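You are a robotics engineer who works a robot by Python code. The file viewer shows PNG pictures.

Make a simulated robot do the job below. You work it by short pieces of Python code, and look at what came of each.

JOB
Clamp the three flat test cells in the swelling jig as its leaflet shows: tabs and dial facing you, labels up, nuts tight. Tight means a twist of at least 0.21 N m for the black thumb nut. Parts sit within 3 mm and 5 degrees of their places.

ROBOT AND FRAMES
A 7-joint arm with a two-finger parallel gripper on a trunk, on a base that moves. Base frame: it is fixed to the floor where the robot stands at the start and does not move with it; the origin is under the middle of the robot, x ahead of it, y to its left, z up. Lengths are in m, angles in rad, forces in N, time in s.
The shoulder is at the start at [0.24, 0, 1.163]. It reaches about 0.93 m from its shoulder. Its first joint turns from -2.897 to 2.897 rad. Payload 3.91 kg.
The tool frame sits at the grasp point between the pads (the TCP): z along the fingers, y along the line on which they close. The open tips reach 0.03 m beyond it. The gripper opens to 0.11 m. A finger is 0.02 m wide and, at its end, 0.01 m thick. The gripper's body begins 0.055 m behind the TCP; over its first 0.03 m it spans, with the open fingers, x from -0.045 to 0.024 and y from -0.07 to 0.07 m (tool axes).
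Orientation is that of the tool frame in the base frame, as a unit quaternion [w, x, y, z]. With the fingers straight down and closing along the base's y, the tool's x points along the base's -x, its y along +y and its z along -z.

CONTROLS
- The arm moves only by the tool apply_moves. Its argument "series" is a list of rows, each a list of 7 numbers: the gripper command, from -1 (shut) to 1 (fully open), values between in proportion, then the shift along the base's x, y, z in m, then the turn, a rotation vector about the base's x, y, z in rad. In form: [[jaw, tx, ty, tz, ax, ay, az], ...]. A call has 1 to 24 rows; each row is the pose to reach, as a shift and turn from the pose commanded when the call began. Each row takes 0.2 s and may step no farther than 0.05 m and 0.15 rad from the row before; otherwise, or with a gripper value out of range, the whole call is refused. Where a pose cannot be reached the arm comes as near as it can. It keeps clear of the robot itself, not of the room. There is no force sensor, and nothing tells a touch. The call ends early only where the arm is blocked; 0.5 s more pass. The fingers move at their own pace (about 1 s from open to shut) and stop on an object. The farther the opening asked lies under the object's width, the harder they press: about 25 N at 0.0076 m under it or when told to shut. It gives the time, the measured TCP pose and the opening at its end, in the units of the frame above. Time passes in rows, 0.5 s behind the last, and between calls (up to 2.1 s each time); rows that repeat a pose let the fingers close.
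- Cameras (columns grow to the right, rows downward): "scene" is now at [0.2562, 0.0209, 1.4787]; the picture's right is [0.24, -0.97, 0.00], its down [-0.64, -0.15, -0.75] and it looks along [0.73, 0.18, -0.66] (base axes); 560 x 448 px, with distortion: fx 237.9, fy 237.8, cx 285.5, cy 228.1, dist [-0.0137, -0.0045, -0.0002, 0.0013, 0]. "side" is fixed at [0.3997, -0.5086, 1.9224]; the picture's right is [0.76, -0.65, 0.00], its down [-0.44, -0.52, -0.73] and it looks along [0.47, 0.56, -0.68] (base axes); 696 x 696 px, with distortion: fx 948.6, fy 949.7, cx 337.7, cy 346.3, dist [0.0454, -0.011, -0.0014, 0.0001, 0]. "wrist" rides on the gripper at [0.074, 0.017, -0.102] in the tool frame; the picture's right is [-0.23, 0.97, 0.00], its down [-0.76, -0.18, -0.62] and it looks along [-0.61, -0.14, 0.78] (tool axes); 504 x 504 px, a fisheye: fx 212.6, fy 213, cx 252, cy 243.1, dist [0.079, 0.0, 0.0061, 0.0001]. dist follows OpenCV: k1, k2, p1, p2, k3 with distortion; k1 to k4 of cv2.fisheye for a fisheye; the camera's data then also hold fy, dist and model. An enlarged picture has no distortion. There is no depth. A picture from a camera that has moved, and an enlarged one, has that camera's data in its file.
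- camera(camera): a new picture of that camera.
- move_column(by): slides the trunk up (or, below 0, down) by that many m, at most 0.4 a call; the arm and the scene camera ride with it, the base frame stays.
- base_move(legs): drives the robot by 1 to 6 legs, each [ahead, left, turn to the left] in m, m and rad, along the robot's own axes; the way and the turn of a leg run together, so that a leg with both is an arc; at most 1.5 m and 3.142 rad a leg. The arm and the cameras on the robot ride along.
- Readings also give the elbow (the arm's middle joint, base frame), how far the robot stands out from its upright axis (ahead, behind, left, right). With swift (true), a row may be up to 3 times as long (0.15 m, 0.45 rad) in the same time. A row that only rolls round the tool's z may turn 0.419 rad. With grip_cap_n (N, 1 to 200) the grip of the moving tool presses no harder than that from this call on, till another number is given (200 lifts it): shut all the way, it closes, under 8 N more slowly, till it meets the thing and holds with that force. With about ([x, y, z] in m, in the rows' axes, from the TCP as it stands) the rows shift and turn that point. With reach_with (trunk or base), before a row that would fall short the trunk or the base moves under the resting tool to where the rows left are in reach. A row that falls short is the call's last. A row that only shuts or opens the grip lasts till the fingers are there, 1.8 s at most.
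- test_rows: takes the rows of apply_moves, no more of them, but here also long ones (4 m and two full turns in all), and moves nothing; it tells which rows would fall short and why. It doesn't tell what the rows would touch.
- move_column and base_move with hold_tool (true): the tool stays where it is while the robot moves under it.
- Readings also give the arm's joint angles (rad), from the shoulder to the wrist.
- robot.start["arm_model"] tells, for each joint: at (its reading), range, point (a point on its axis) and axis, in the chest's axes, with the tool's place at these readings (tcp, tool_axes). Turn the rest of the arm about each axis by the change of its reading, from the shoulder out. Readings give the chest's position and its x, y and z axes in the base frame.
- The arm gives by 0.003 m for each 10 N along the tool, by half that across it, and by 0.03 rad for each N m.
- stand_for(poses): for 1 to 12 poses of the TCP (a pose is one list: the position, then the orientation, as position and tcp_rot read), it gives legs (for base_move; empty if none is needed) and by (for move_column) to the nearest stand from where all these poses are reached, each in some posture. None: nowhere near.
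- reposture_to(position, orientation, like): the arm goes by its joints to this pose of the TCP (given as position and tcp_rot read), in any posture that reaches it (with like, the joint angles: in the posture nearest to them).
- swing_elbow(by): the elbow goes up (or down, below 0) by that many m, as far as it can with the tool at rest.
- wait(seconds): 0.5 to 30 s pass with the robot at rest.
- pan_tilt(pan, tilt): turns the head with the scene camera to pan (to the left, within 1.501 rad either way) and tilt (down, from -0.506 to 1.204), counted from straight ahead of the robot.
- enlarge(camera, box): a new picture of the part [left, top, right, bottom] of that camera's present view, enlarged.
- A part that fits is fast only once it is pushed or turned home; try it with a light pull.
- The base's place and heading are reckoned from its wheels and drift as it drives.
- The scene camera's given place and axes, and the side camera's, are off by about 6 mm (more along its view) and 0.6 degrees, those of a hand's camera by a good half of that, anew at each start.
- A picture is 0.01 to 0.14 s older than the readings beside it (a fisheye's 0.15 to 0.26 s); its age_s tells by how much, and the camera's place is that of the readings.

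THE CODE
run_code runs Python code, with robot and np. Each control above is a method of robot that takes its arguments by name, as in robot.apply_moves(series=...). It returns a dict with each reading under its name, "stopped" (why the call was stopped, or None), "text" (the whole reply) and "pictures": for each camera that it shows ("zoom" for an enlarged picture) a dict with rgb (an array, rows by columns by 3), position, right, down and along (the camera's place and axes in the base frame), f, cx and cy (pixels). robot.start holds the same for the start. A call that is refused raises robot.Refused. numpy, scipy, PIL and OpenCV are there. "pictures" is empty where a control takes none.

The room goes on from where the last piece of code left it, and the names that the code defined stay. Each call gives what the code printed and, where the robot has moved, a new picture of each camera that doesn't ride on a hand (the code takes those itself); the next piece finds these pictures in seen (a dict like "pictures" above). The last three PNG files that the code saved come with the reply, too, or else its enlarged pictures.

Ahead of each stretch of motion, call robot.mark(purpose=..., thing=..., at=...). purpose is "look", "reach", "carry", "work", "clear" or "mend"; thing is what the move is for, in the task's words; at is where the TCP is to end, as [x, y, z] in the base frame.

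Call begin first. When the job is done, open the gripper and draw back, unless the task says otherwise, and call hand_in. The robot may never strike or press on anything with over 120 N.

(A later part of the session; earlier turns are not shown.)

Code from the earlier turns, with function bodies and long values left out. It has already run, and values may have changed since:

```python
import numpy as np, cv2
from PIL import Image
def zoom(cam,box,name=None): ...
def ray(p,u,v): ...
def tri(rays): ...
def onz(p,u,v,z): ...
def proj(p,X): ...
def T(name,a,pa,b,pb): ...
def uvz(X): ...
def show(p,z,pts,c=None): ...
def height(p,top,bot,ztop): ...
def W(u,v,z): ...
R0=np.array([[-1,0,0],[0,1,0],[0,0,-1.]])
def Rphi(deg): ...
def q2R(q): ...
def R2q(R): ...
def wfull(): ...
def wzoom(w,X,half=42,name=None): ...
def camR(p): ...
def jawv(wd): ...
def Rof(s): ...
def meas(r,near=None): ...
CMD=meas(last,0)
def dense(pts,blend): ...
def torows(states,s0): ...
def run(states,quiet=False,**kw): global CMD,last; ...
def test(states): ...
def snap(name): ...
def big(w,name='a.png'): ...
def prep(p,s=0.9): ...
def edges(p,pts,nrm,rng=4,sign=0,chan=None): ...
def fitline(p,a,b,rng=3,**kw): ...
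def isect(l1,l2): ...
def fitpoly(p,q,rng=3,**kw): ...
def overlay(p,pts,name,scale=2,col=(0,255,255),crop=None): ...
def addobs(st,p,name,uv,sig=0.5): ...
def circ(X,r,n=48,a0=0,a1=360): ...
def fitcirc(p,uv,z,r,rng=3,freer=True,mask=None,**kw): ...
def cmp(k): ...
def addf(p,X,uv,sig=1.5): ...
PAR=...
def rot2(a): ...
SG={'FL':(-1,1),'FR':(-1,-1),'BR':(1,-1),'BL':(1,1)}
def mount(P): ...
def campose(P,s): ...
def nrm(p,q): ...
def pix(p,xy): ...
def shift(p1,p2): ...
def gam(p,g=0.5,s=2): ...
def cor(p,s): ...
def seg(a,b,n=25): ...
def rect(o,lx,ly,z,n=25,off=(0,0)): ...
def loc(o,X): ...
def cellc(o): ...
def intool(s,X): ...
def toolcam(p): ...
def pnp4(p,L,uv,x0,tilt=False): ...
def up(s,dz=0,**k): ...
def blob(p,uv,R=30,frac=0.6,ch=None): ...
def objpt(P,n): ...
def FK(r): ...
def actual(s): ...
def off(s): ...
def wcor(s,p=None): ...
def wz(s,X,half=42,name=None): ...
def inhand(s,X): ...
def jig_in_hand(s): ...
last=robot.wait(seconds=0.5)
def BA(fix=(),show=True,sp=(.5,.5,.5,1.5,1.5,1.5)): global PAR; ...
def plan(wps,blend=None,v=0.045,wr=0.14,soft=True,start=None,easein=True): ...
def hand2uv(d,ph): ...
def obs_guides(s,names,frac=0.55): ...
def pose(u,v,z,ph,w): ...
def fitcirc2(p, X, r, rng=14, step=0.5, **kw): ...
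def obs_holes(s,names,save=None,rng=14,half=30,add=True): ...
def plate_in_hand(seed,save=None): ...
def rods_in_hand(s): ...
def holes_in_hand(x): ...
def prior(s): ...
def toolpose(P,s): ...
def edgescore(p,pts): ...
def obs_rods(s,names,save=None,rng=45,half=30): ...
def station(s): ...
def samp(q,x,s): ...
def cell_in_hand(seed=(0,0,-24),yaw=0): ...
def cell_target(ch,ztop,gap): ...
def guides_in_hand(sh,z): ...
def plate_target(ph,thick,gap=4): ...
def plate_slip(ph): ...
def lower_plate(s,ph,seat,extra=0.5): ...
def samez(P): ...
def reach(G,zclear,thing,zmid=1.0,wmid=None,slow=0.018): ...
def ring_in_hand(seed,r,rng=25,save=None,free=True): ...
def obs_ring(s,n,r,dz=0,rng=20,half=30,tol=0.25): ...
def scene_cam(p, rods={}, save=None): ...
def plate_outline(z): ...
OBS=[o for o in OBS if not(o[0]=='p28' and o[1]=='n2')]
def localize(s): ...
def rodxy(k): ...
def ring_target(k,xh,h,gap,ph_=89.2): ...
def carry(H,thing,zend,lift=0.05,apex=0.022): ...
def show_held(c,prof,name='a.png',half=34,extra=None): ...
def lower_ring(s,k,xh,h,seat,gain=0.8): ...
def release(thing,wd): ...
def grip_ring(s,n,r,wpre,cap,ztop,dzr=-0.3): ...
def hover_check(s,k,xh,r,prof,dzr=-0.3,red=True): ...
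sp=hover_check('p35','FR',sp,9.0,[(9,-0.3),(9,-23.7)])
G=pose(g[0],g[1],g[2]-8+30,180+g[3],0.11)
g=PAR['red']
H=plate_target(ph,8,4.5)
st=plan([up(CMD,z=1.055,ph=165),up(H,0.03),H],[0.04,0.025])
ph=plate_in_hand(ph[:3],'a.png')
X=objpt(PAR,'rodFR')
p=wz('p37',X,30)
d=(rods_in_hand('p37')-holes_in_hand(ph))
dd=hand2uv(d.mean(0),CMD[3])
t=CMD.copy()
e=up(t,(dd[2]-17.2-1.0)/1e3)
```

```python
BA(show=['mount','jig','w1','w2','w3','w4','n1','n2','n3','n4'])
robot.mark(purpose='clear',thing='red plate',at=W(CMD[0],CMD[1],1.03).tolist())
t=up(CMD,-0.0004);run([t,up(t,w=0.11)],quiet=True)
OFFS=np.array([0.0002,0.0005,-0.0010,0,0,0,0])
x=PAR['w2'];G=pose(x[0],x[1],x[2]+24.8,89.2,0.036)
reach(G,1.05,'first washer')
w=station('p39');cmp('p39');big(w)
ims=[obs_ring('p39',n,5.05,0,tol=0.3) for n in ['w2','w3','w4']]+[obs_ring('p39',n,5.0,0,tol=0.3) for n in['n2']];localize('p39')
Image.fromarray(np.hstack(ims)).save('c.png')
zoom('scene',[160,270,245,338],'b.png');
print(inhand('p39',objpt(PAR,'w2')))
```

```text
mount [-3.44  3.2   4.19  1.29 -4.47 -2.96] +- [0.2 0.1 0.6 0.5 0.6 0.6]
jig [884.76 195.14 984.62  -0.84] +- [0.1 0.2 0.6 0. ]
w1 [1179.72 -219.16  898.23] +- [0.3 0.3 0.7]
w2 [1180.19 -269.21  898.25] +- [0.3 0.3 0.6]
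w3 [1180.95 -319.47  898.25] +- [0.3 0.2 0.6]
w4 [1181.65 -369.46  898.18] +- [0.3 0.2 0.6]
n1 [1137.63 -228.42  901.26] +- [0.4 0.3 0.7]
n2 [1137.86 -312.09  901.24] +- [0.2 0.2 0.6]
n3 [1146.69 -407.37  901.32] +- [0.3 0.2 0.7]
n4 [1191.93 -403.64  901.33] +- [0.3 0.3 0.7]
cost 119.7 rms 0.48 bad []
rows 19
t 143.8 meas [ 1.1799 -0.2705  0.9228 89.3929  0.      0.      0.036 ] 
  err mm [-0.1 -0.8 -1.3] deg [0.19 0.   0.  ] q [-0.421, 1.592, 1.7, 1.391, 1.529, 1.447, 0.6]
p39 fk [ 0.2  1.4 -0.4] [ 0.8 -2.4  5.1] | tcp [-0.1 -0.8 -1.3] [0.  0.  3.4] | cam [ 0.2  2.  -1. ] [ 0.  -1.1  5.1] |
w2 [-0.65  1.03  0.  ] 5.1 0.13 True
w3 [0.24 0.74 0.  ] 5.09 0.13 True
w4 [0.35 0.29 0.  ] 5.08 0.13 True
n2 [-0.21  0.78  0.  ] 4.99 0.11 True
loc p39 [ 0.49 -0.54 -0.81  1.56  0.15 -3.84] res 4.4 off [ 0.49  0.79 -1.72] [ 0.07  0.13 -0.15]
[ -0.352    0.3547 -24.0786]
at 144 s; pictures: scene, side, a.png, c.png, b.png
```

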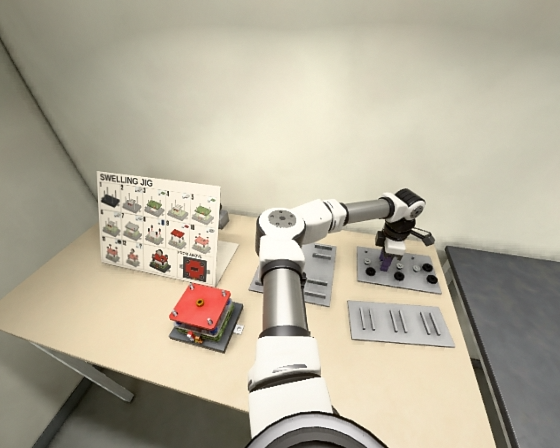

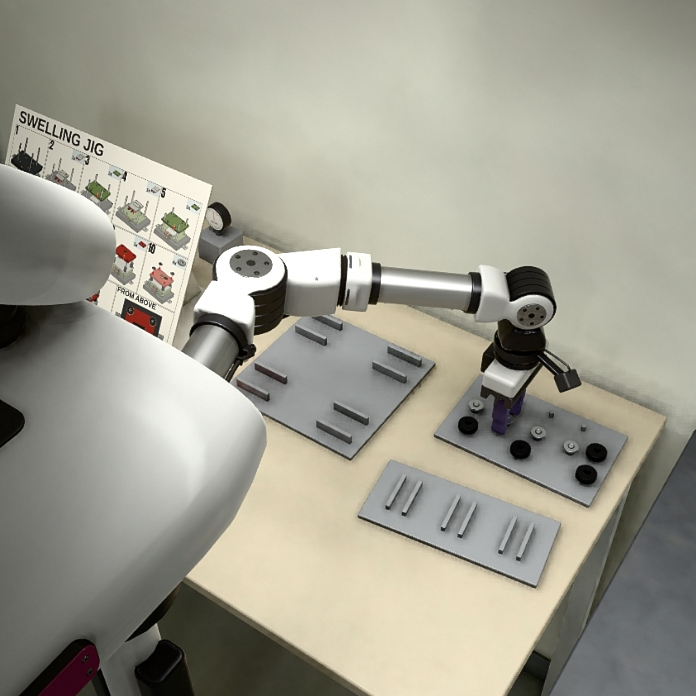

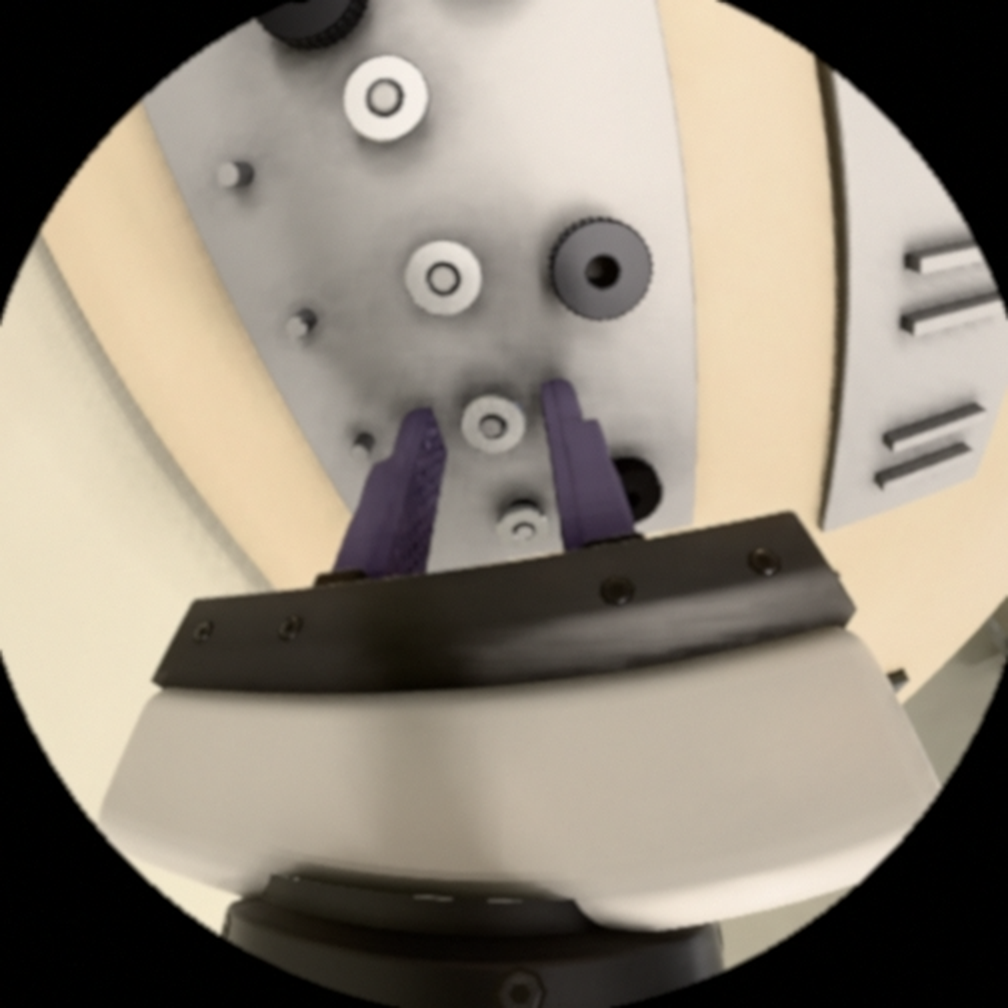

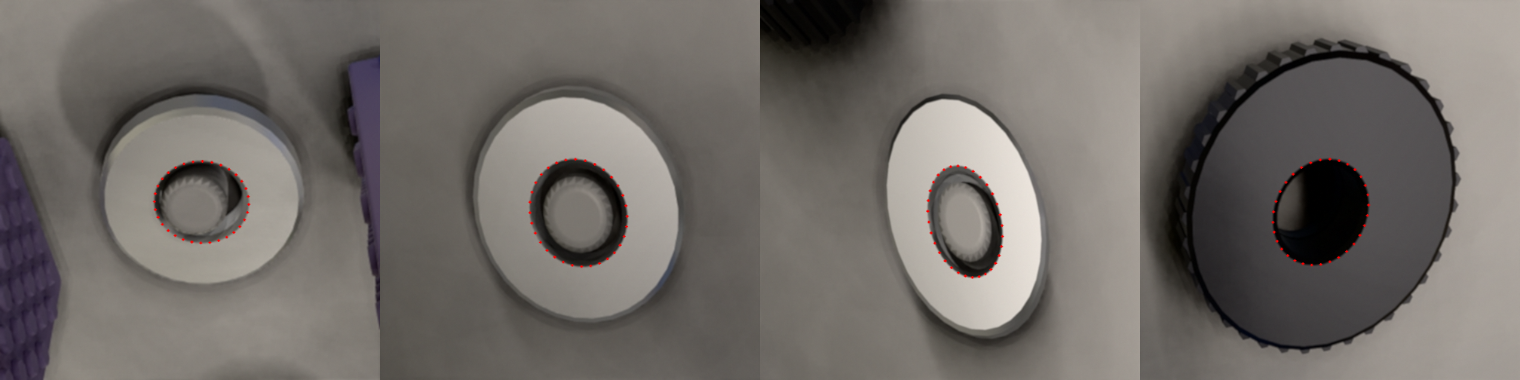

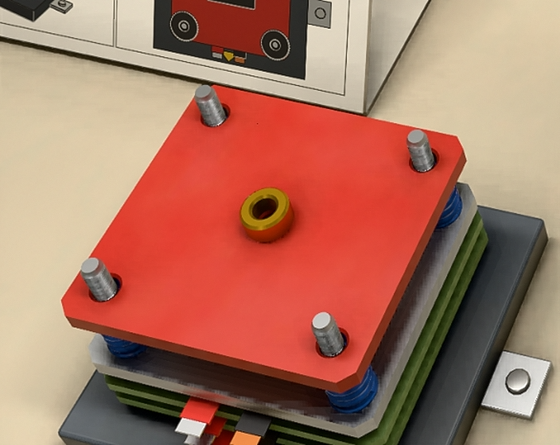

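```python
BA(show=['w2','@p39'])
x=inhand('p39',objpt(PAR,'w2'));print(x)
ring_in_hand(x,10.3,rng=2);ring_in_hand(x,5.05,rng=2)
def visible(s,X,wd,rp=12,zp=(-45,-15)):
    c=R0@mount(PAR)[0]*1e3;x=inhand(s,X);d=x-c
    if np.degrees(np.arccos(d@(R0@mount(PAR)[1])[:,2]/np.linalg.norm(d)))>56: return False
    if (c+d*(55-c[2])/d[2])[0]>-27: return False
    Q=c+np.linspace(0,1,200)[:,None]*d
    if np.any((np.abs(Q[:,0])<14)&(np.abs(Q[:,1])>wd/2-3)&(np.abs(Q[:,1])<wd/2+19)&(Q[:,2]>-32)&(Q[:,2]<55)): return False
    if np.any((np.hypot(Q[:,0],Q[:,1])<rp+3)&(Q[:,2]>zp[0])&(Q[:,2]<zp[1])): return False
    return True
def hover_check(s,k,xh,r,prof,dzr=0,wz_=0.25,skip=()):
    station(s);cmp(s)
    vis=[j for j in SG if j!=k and j not in skip and visible(s,objpt(PAR,'rod'+j),last['gripper_width']*1e3)]
    if vis: obs_rods(s,['rod'+j for j in vis],'c.png',25)
    if any(o[0]==s for o in OBS): localize(s)
    a,b=ring_in_hand(np.array(xh)+[0,0,dzr],r);xh=a+(b-a)*wz_-[0,0,dzr]
    R_=inhand(s,objpt(PAR,'rod'+k));print('rod in hand',R_,'part',xh)
    show_held(xh,prof,extra=np.vstack([circ(R_/1e3,0.00295,20),circ((R_+[0,0,-8])/1e3,0.004,20),circ((R_+[0,0,-17.1])/1e3,0.0057,20)]),half=36)
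    return xh
def grip_ring(s,n,r,wpre,cap,ztop,dzr=0,wz_=0.25):
    x=inhand(s,objpt(PAR,n));t=CMD.copy();t[:2]+=hand2uv(x,CMD[3])[:2]/1e3*0.8
    dz=x[2]-ztop
    if abs(dz)>0.7: t[2]+=dz/1e3*0.8;x[2]-=dz*0.8
    run([up(t,w=wpre),up(t,w=0)],grip_cap_n=cap)
    a,b=ring_in_hand([0,0,x[2]+dzr],r);return a+(b-a)*wz_-[0,0,dzr]
wh=grip_ring('p39','w2',5.05,0.03,12,-24.3)
ring_in_hand(wh,10.3,rng=3,save='b.png');
```

```text
w2 [1179.56 -269.33  898.37] +- [0.2 0.3 0.6]
@p39 [ 0.26 -0.48 -0.97  0.26  0.03 -1.14] +- [0.2 0.2 0.3 1.5 1.5 1.2]
cost 124.3 rms 0.48 bad []
[ -0.5692   0.7765 -23.7968]
ring: at seed z [ -0.53   0.84 -23.8 ] r 10.39 by size [ -1.13   1.01 -22.76] fit 0.13
ring: at seed z [ -0.54   0.86 -23.8 ] r 5.04 by size [ -0.46   0.83 -23.93] fit 0.12
t 145.7 meas [ 1.1789 -0.27    0.9227 89.3929  0.      0.      0.0213] 
  err mm [-0.4  0.2 -1.4] deg [0.19 0.   0.  ] q [-0.421, 1.593, 1.7, 1.396, 1.529, 1.447, 0.599]
ring: at seed z [ -0.4   -0.01 -23.8 ] r 5.03 by size [ -0.16  -0.08 -24.21] fit 0.14
ring: at seed z [ -0.34  -0.02 -23.9 ] r 10.39 by size [ -0.92   0.15 -22.9 ] fit 0.19
at 146 s; pictures: scene, side, b.png
```

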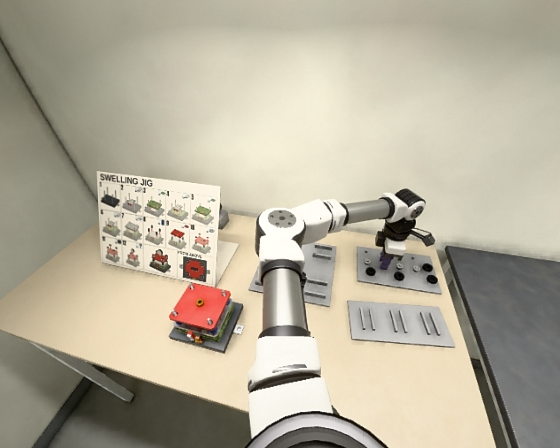

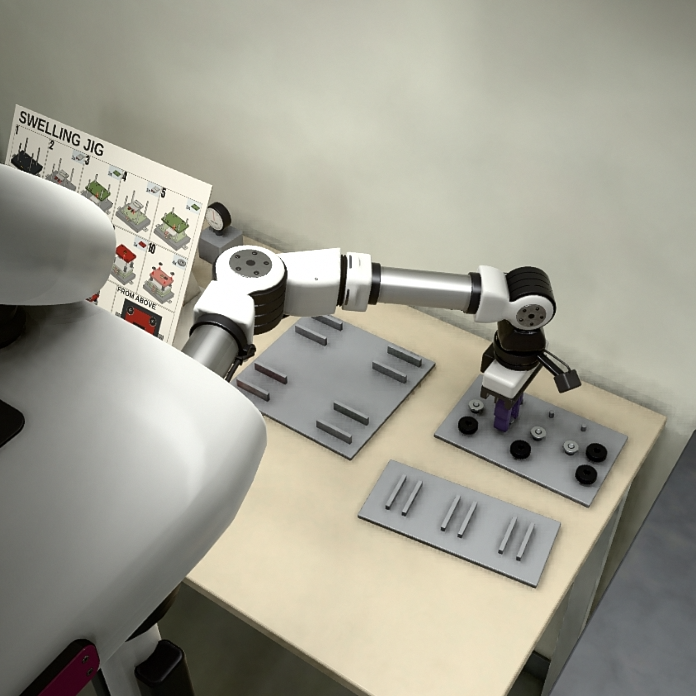

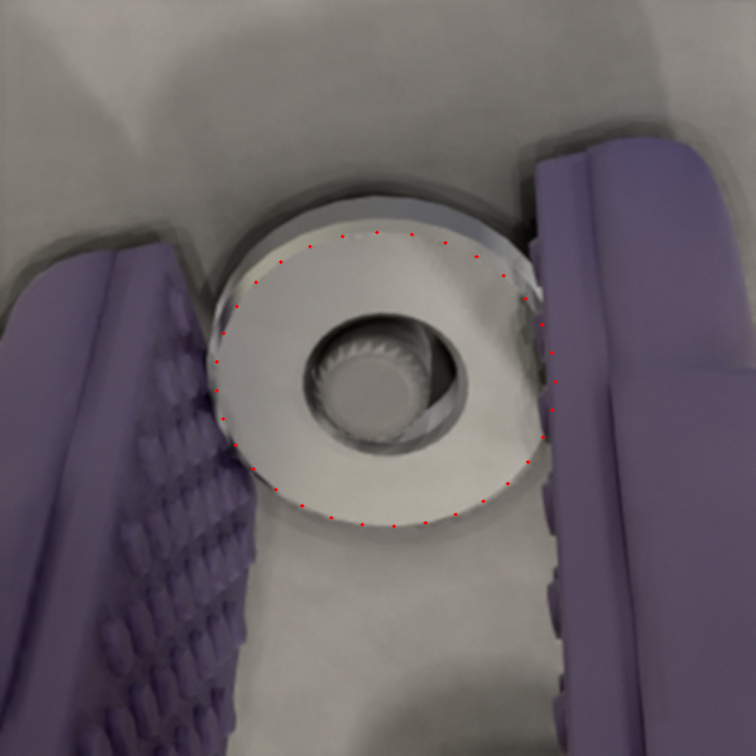

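```python
WP=[(10.39,0),(5.05,0),(11,-3.4)]
H=ring_target('BL',wh,4,4);carry(H,'first washer',0.998)
wh=hover_check('p40','BL',wh,10.39,WP,wz_=0.5)
```

```text
rows 17
t 149.4 meas [ 0.9222  0.2396  1.0182 89.3022  0.      0.      0.0213] 
  err mm [-1.4  0.4  0.4] deg [0.1 0.  0. ] q [-1.808, 1.655, 1.494, 1.929, 1.466, 1.611, 1.442]
p40 fk [-0.9  0.9 -0.8] [ 0.8 -2.2  2.9] | tcp [-1.4  0.4  0.4] [0.  0.  1.8] | cam [-0.7  1.1 -0.6] [ 0.6 -0.9  2.3] |
rodFL [ 7.8 -0.5] 2.99 0.14 12.7 True
rodFR [ 5.9 -6.4] 3.01 0.15 31.3 True
rodBR [ 1.8 -5.5] 3.01 0.19 33.6 True
loc p40 [ 0.37  0.33 -0.64 -0.08 -0.26 -0.34] res 0.3 off [-0.41  1.1  -0.96] [ 0.15  0.04 -0.14]
ring: at seed z [ -0.3   -0.02 -23.9 ] r 10.35 by size [ -0.02  -0.1  -24.39] fit 0.09
rod in hand [ -0.7584  -0.1644 -32.2388] part [ -0.1597  -0.0577 -24.147 ]
at 149 s; pictures: scene, side, c.png, a.png
```

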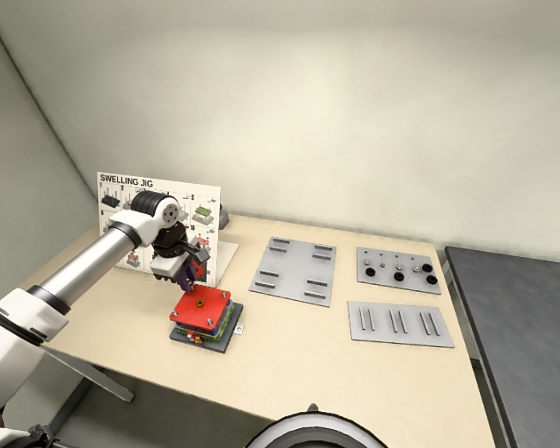

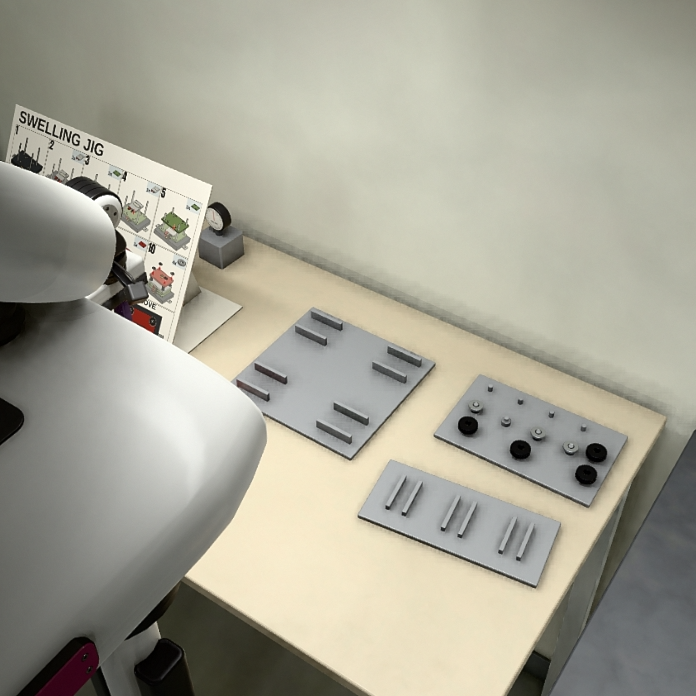

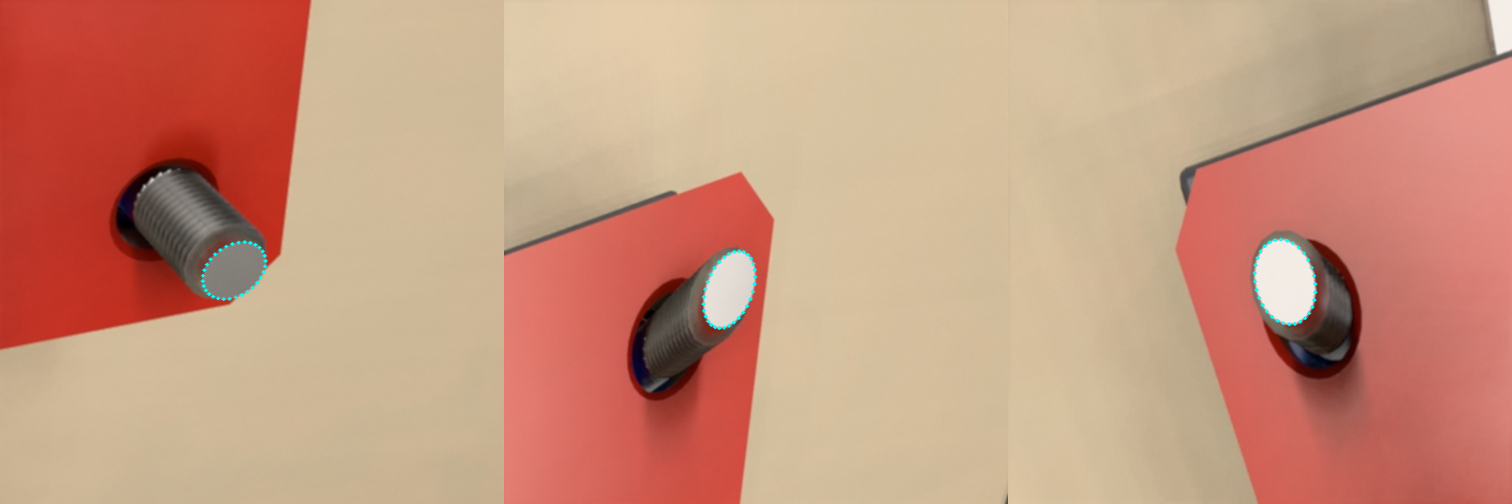

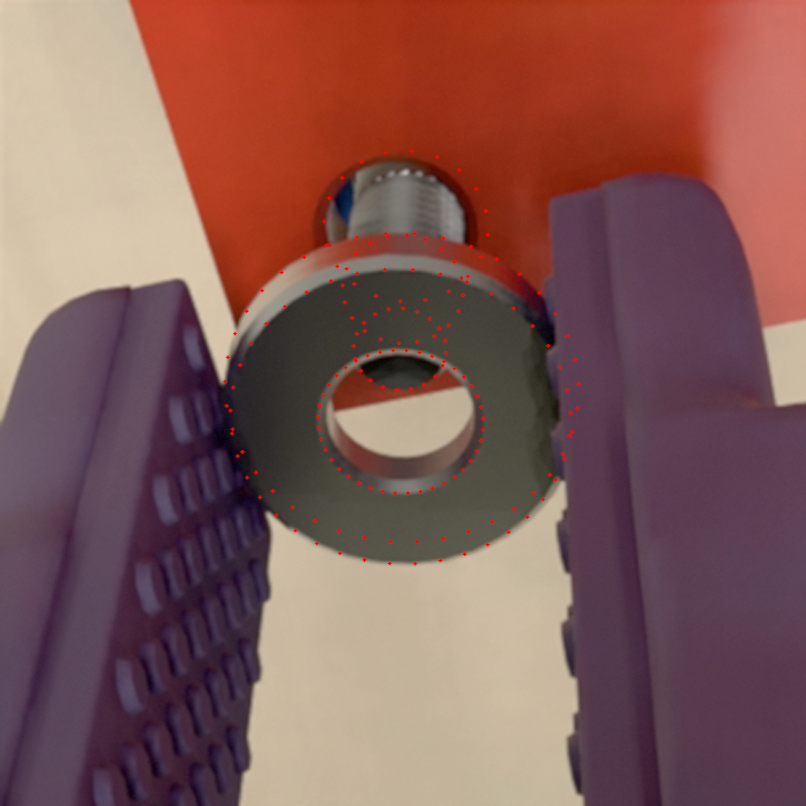

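```python
def lower_washer(s,k,xh):
    R_=inhand(s,objpt(PAR,'rod'+k));dh=R_-np.array(xh);dd=hand2uv(dh,CMD[3]);print('to rod',np.round(dh,2))
    t=CMD.copy()
    if np.linalg.norm(dd[:2])>0.35: t[:2]+=dd[:2]/1e3*0.8
    drop=R_[2]-17.0-min(-30,xh[2]-4)+0.3
    return [up(t,-0.0025),up(t,-0.0065),up(t,-0.012),up(t,drop/1e3+0.001),up(t,drop/1e3)]
run(lower_washer('p40','BL',wh))
zoom('wrist',[185,150,305,270],'a.png')
release('first washer',0.036)
OFFS=np.array([0.0003,0.0006,-0.0014,0,0,0,0])
x=PAR['w4'];G=pose(x[0],x[1],x[2]+25.0,89.2,0.036)
reach(G,1.045,'second washer')
w=station('p41');cmp('p41')
ims=[obs_ring('p41',n,5.05,0,tol=0.3) for n in ['w4']]+[obs_ring('p41',n,5.0,0,tol=0.3) for n in['n3','n4']];localize('p41')
Image.fromarray(np.hstack(ims)).save('c.png')
zoom('scene',[160,270,245,338],'b.png');
print(inhand('p41',objpt(PAR,'w4')))
```

```text
to rod [-0.6  -0.11 -8.09]
t 150.7 meas [ 0.9232  0.2388  0.9984 89.3929  0.069  -0.0916  0.0213] 
  err mm [-0.5  0.1 -0.5] deg [ 0.19  0.07 -0.09] q [-1.808, 1.634, 1.527, 1.934, 1.497, 1.588, 1.44]
rows 21
t 156.0 meas [ 1.1806 -0.3706  0.9246 89.3929  0.      0.      0.0365] 
  err mm [-0.9 -0.6  0. ] deg [0.19 0.   0.  ] q [-0.169, 1.588, 1.71, 1.196, 1.504, 1.449, 0.546]
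p41 fk [-0.9  0.1 -0. ] [1.3 0.1 3.6] | tcp [-0.9 -0.6  0. ] [0.  0.  3.4] | cam [ 0.1  1.8 -1.4] [ 0.2 -2.   4.1] |
w4 [-1.14 -0.12  0.  ] 5.08 0.14 True
n3 [-1.25 -0.34  0.  ] 4.96 0.1 True
n4 [-1.09 -0.33  0.  ] 4.98 0.11 True
loc p41 [ 1.04  0.75 -0.46 -0.08 -0.18 -0.09] res 0.5 off [ 0.34  0.59 -0.93] [ 0.2   0.07 -0.  ]
[ -0.02     0.0408 -25.465 ]
at 156 s; pictures: scene, side, a.png, c.png, b.png
```

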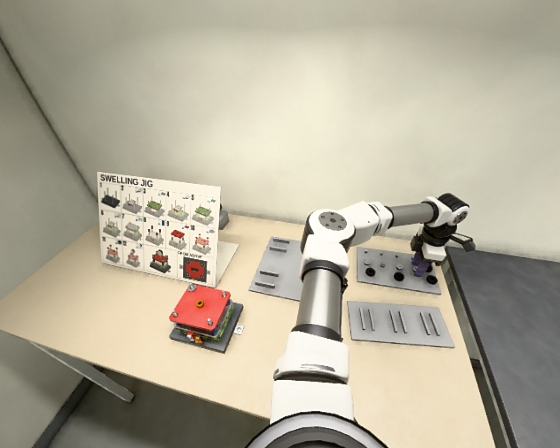

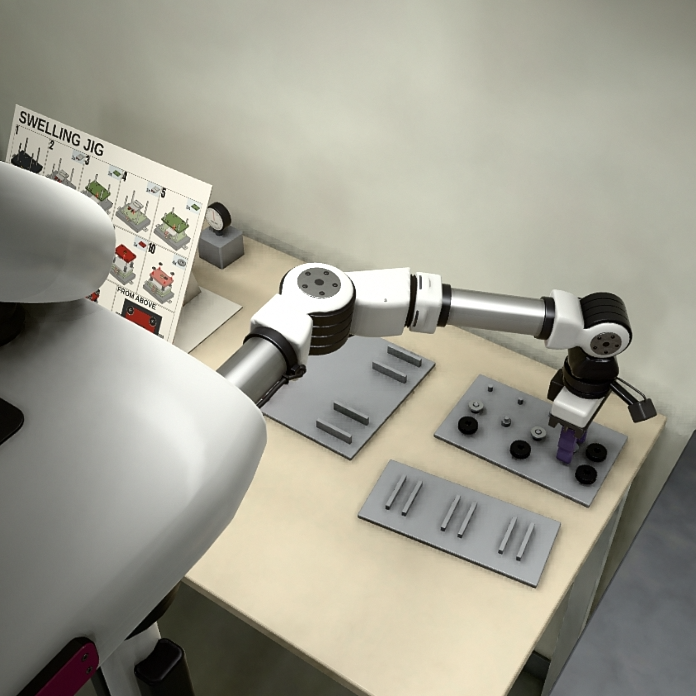

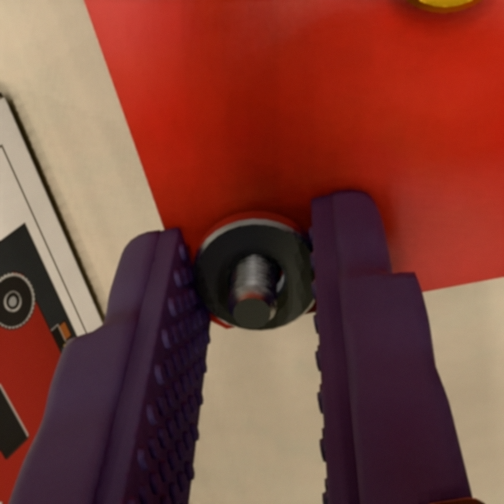

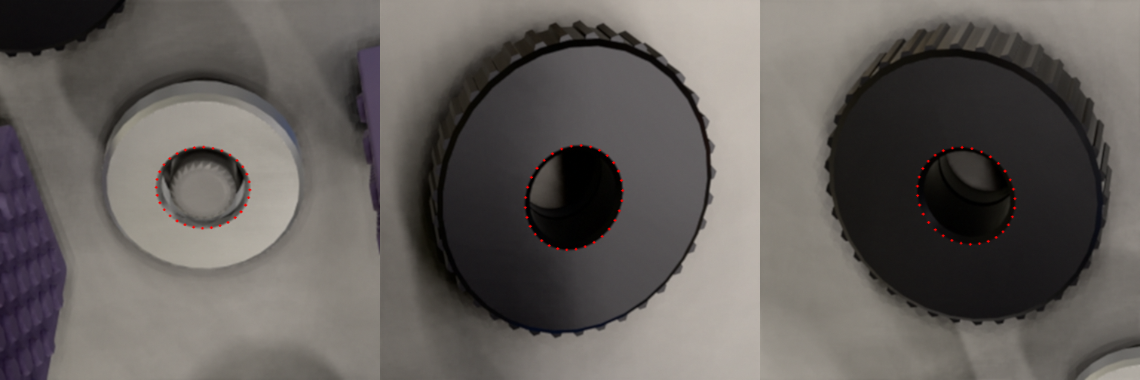

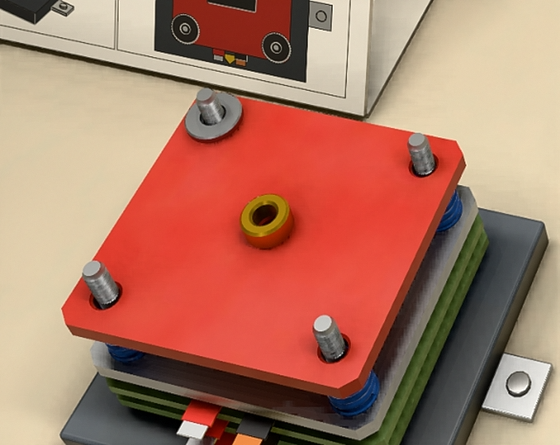

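```python
wh=grip_ring('p41','w4',10.39,0.03,12,-25.0,wz_=0.5)
OJ=np.array([-0.5,0.7,-1.1,0.0])
H=ring_target('FL',wh,4,4);carry(H,'second washer',0.998)
wh=hover_check('p42','FL',wh,10.39,WP,wz_=0.5)
```

```text
t 157.7 meas [ 1.1806 -0.3704  0.9246 89.3929  0.      0.      0.0214] 
  err mm [-0.8 -0.4  0. ] deg [0.19 0.   0.  ] q [-0.169, 1.588, 1.71, 1.196, 1.504, 1.447, 0.546]
ring: at seed z [  0.59  -0.16 -25.47] r 10.47 by size [  0.07  -0.01 -24.57] fit 0.17
rows 20
t 162.1 meas [ 0.8471  0.2402  1.0171 89.3929  0.      0.      0.0214] 
  err mm [-0.7  0.5 -1.6] deg [0.19 0.   0.  ] q [-2.023, 1.625, 1.457, 2.094, 1.468, 1.642, 1.491]
p42 fk [-1.5  0.9 -1. ] [ 1.3 -0.2  2.6] | tcp [-0.7  0.5 -1.6] [0.  0.  3.4] | cam [-0.7  1.7 -1.1] [ 0.4 -2.2  1.1] |
rodFR [7.6 3.1] 3.0 0.16 37.9 True
rodBR [6.9 2.4] 2.97 0.14 11.4 True
rodBL [6.6 2.6] 2.98 0.13 13.5 True
loc p42 [ 0.71 -0.21 -0.11 -0.52 -0.29  0.14] res 0.5 off [-0.87  0.51 -1.31] [ 0.16  0.04 -0.02]
ring: at seed z [  0.32  -0.11 -25.02] r 10.38 by size [  0.4   -0.14 -25.16] fit 0.07
rod in hand [  0.5003  -0.4349 -32.8042] part [  0.3605  -0.1256 -25.0882]
at 162 s; pictures: scene, side, c.png, a.png
```

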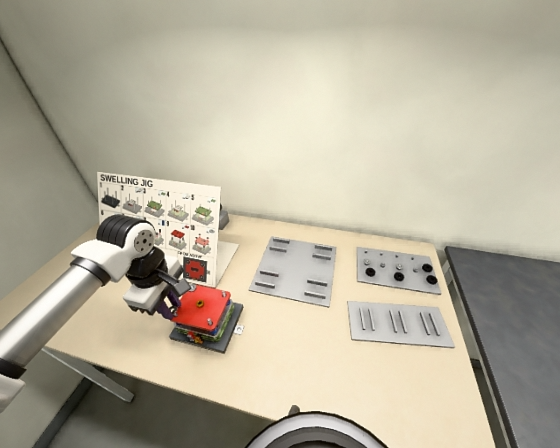

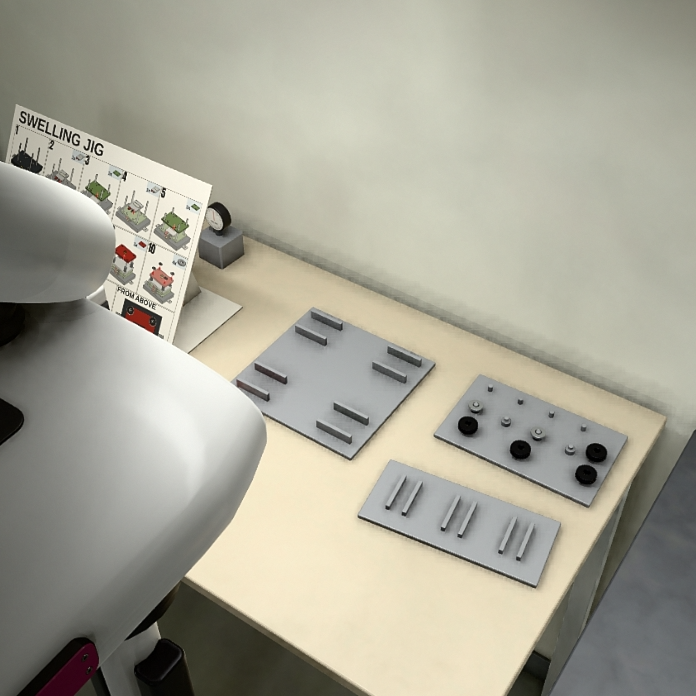

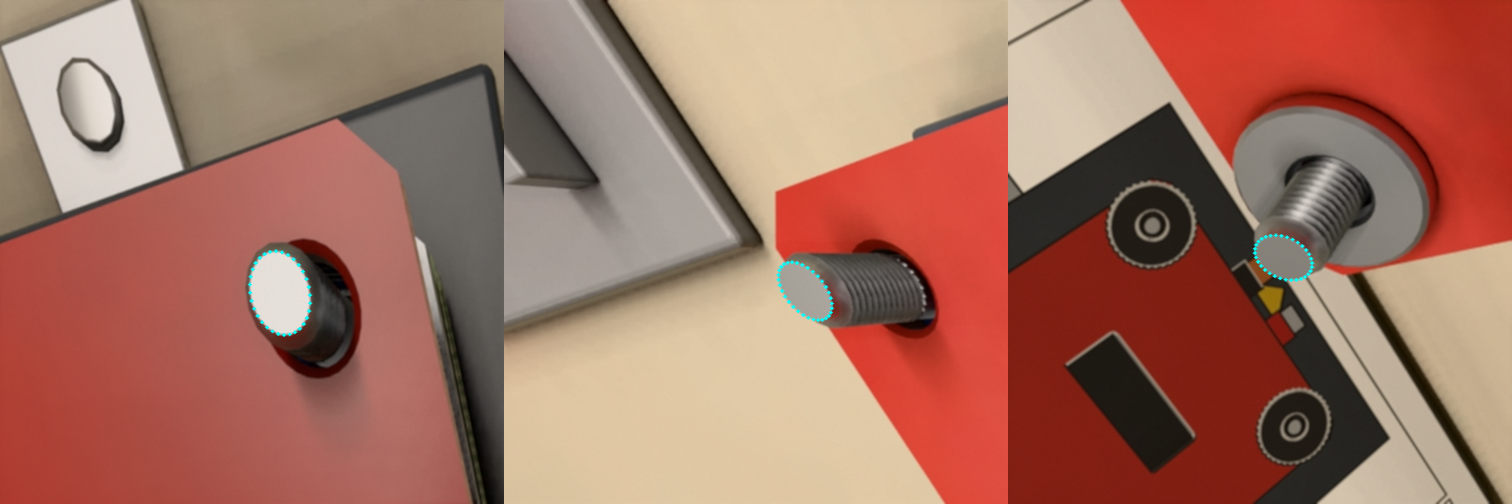

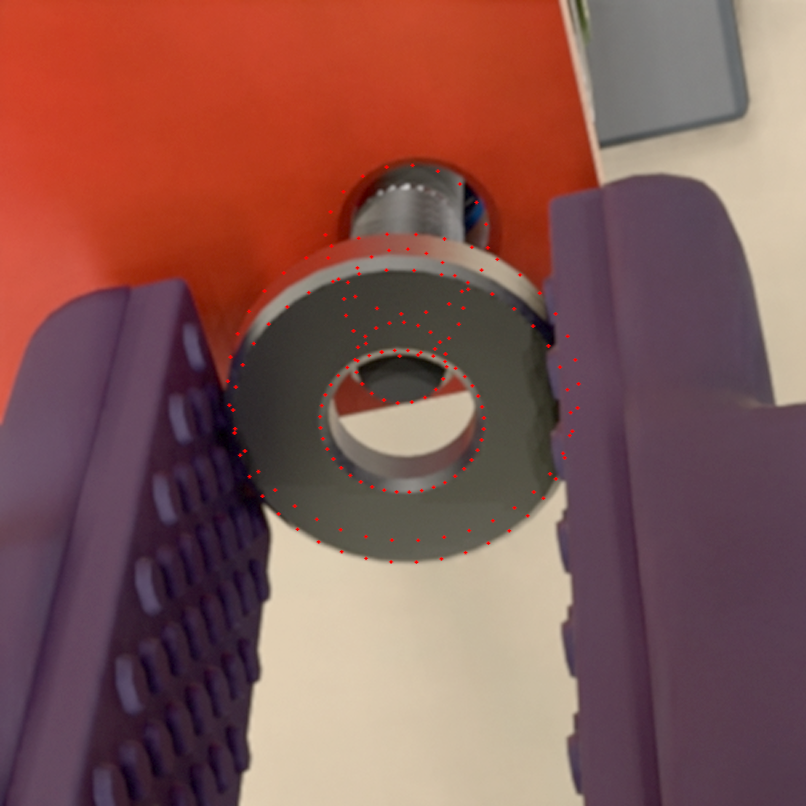

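```python
run(lower_washer('p42','FL',wh))
release('second washer',0.036)
x=PAR['w1'];G=pose(x[0],x[1],x[2]+25.0,52,0.034)
reach(G,1.045,'third washer')
w=station('p43');cmp('p43');big(w)
ims=[obs_ring('p43',n,5.05,0,tol=0.3) for n in ['w1','w3']]+[obs_ring('p43',n,5.0,0,tol=0.3) for n in['n1','n2']]
Image.fromarray(np.hstack(ims)).save('c.png')
BA(show=['w1','n1','@p43'])
zoom('scene',[160,270,245,338],'b.png');
print(inhand('p43',objpt(PAR,'w1')))
```

```text
to rod [ 0.14 -0.31 -7.72]
t 163.3 meas [ 0.8469  0.2394  0.9993 89.3929  0.      0.      0.0214] 
  err mm [-1.  -0.3  0.1] deg [0.19 0.   0.  ] q [-2.023, 1.602, 1.496, 2.1, 1.506, 1.618, 1.489]
rows 19
t 168.0 meas [ 1.1801 -0.2204  0.9249 52.3299  0.0724  0.145   0.0346] 
  err mm [ 0.8 -0.7  0.2] deg [0.33 0.07 0.15] q [-0.532, 1.567, 1.67, 1.447, 1.564, 1.473, 1.3]
p43 fk [0.5 0.4 0.3] [ 1.8 -0.8  5.6] | tcp [ 0.8 -0.7  0.2] [1.3 2.5 5.8] | cam [0.7 0.3 0.6] [-0.2  1.8  5.8] |
w1 [ 0.26 -0.05  0.  ] 5.09 0.13 True
w3 [ 0.37 -0.59  0.  ] 5.08 0.08 True
n1 [0.16 0.12 0.  ] 5.01 0.11 True
n2 [ 0.04 -0.59  0.  ] 4.99 0.11 True
w1 [1179.5  -219.22  898.31] +- [0.3 0.2 0.6]
n1 [1137.57 -228.31  901.34] +- [0.2 0.2 0.6]
@p43 [-0.13  0.14 -0.7   0.24 -0.04 -0.08] +- [0.2 0.2 0.3 1.5 1.5 1.2]
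cost 129.0 rms 0.48 bad []
[ -0.2437   0.1639 -26.0366]
at 168 s; pictures: scene, side, a.png, c.png, b.png
```

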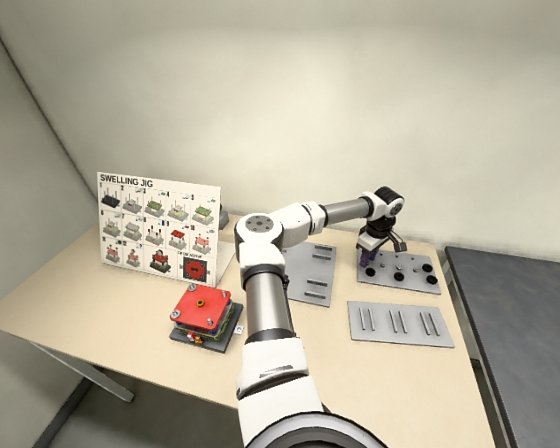

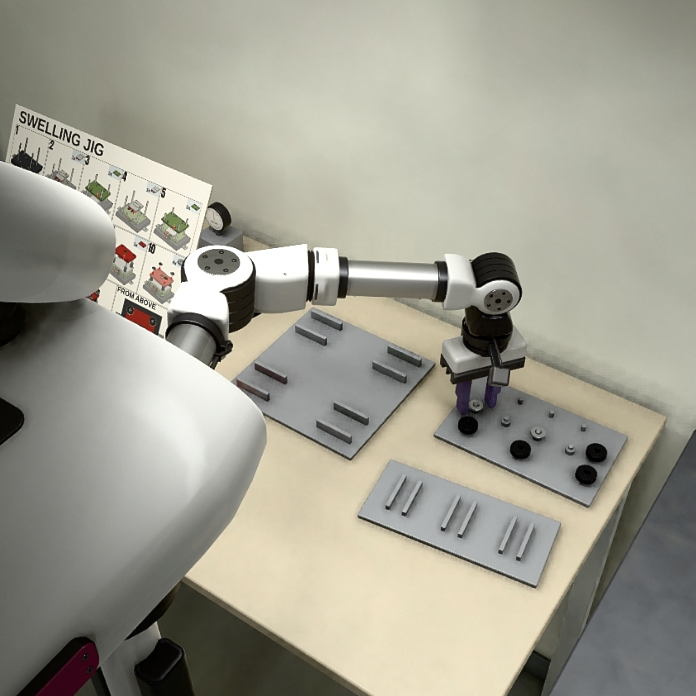

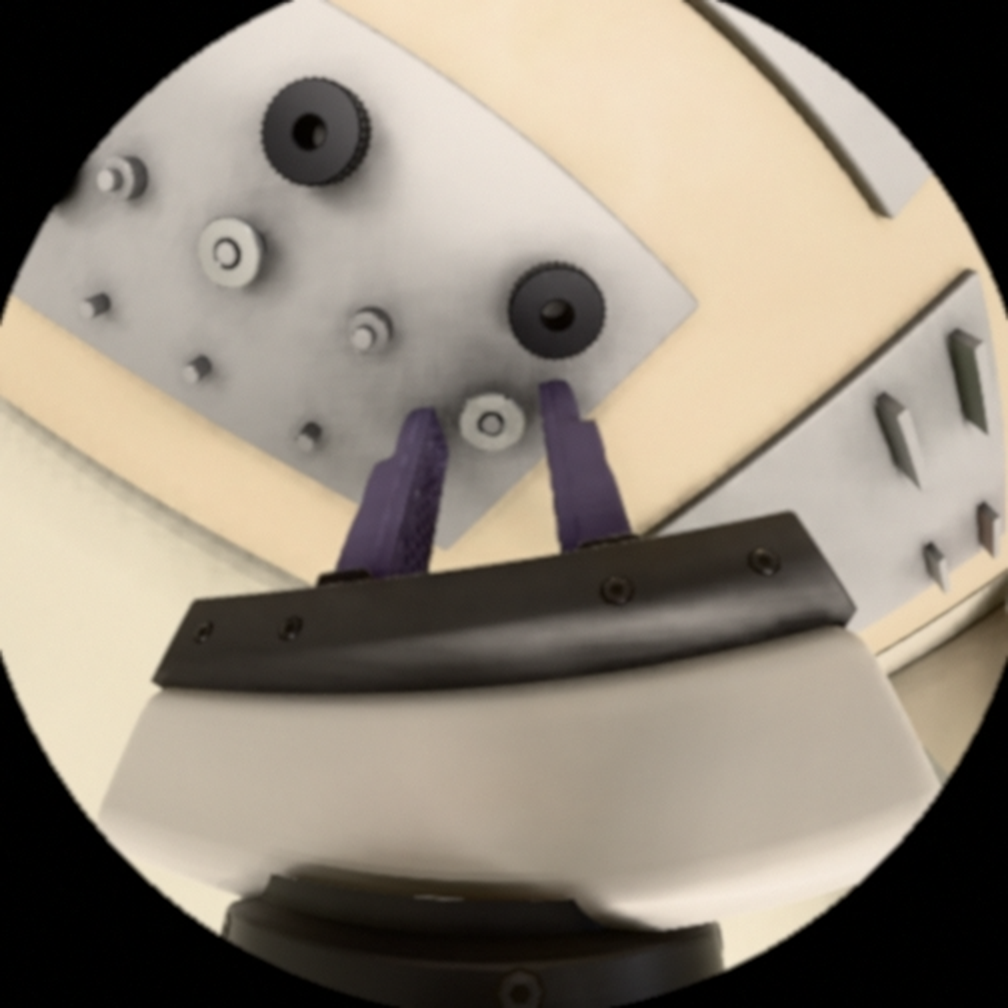

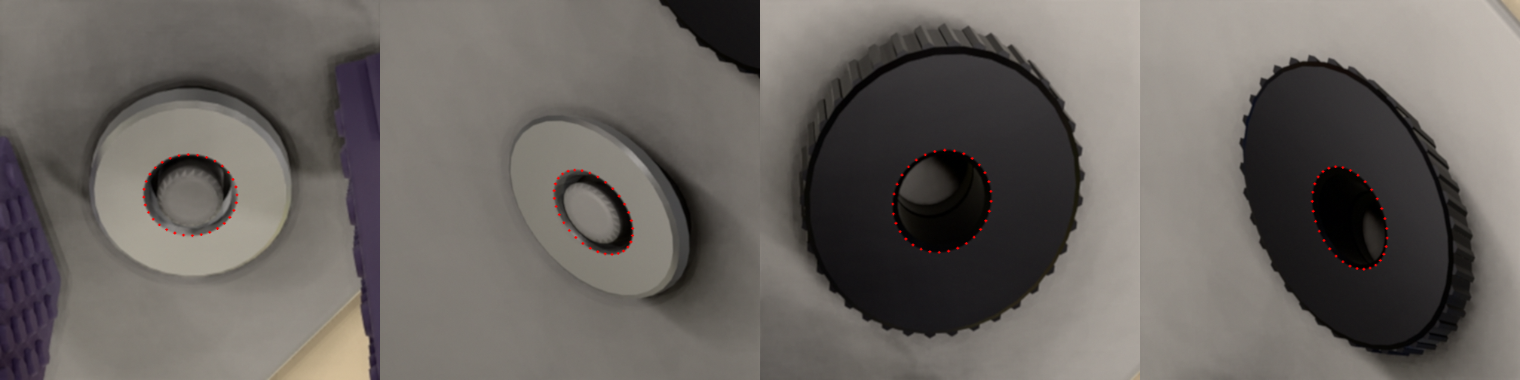

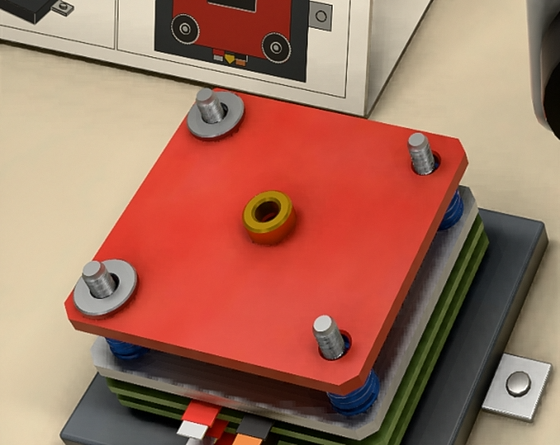

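```python
wh=grip_ring('p43','w1',10.39,0.03,12,-25.0,wz_=0.5)
OJ=np.array([-0.1,0.8,-1.1,0.0])
H=ring_target('BR',wh,4,4,52);carry(H,'third washer',0.998)
wh=hover_check('p44','BR',wh,10.39,WP,wz_=0.5)
```

```text
t 169.9 meas [ 1.1794 -0.2202  0.9229 51.8531  0.1446 -0.073   0.0212] 
  err mm [ 0.2 -0.4 -1. ] deg [-0.15  0.14 -0.07] q [-0.532, 1.564, 1.672, 1.449, 1.566, 1.471, 1.307]
ring: at seed z [  0.89  -0.25 -25.21] r 10.56 by size [ -0.28   0.1  -23.2 ] fit 0.08
rows 14
t 173.0 meas [ 0.9204  0.1501  1.016  51.8531  0.1446 -0.073   0.0212] 
  err mm [-1.5  1.4 -1.9] deg [-0.15  0.14 -0.07] q [-1.759, 1.616, 1.445, 2.143, 1.464, 1.653, 1.833]
p44 fk [-0.1  0.5 -0.5] [ 0.2  1.1 -3.6] | tcp [-1.5  1.4 -1.9] [ 2.5 -1.3 -2.6] | cam [-0.   1.8 -1. ] [-0.3 -0.6 -2.7] |
rodFL [-8.6 -1.5] 2.95 0.06 13.1 True
rodFR [-10.2  -0.4] 2.98 0.15 35.1 True
loc p44 [-0.64  0.43  0.45  0.05  0.22  0.03] res 0.1 off [-0.63  1.07 -0.67] [-0.21  0.02  0.08]
ring: at seed z [  0.33  -0.09 -24.2 ] r 10.48 by size [ -0.31   0.1  -23.1 ] fit 0.22
rod in hand [  0.4394  -0.6971 -32.6316] part [  0.0107   0.0041 -23.6529]
at 173 s; pictures: scene, side, c.png, a.png
```

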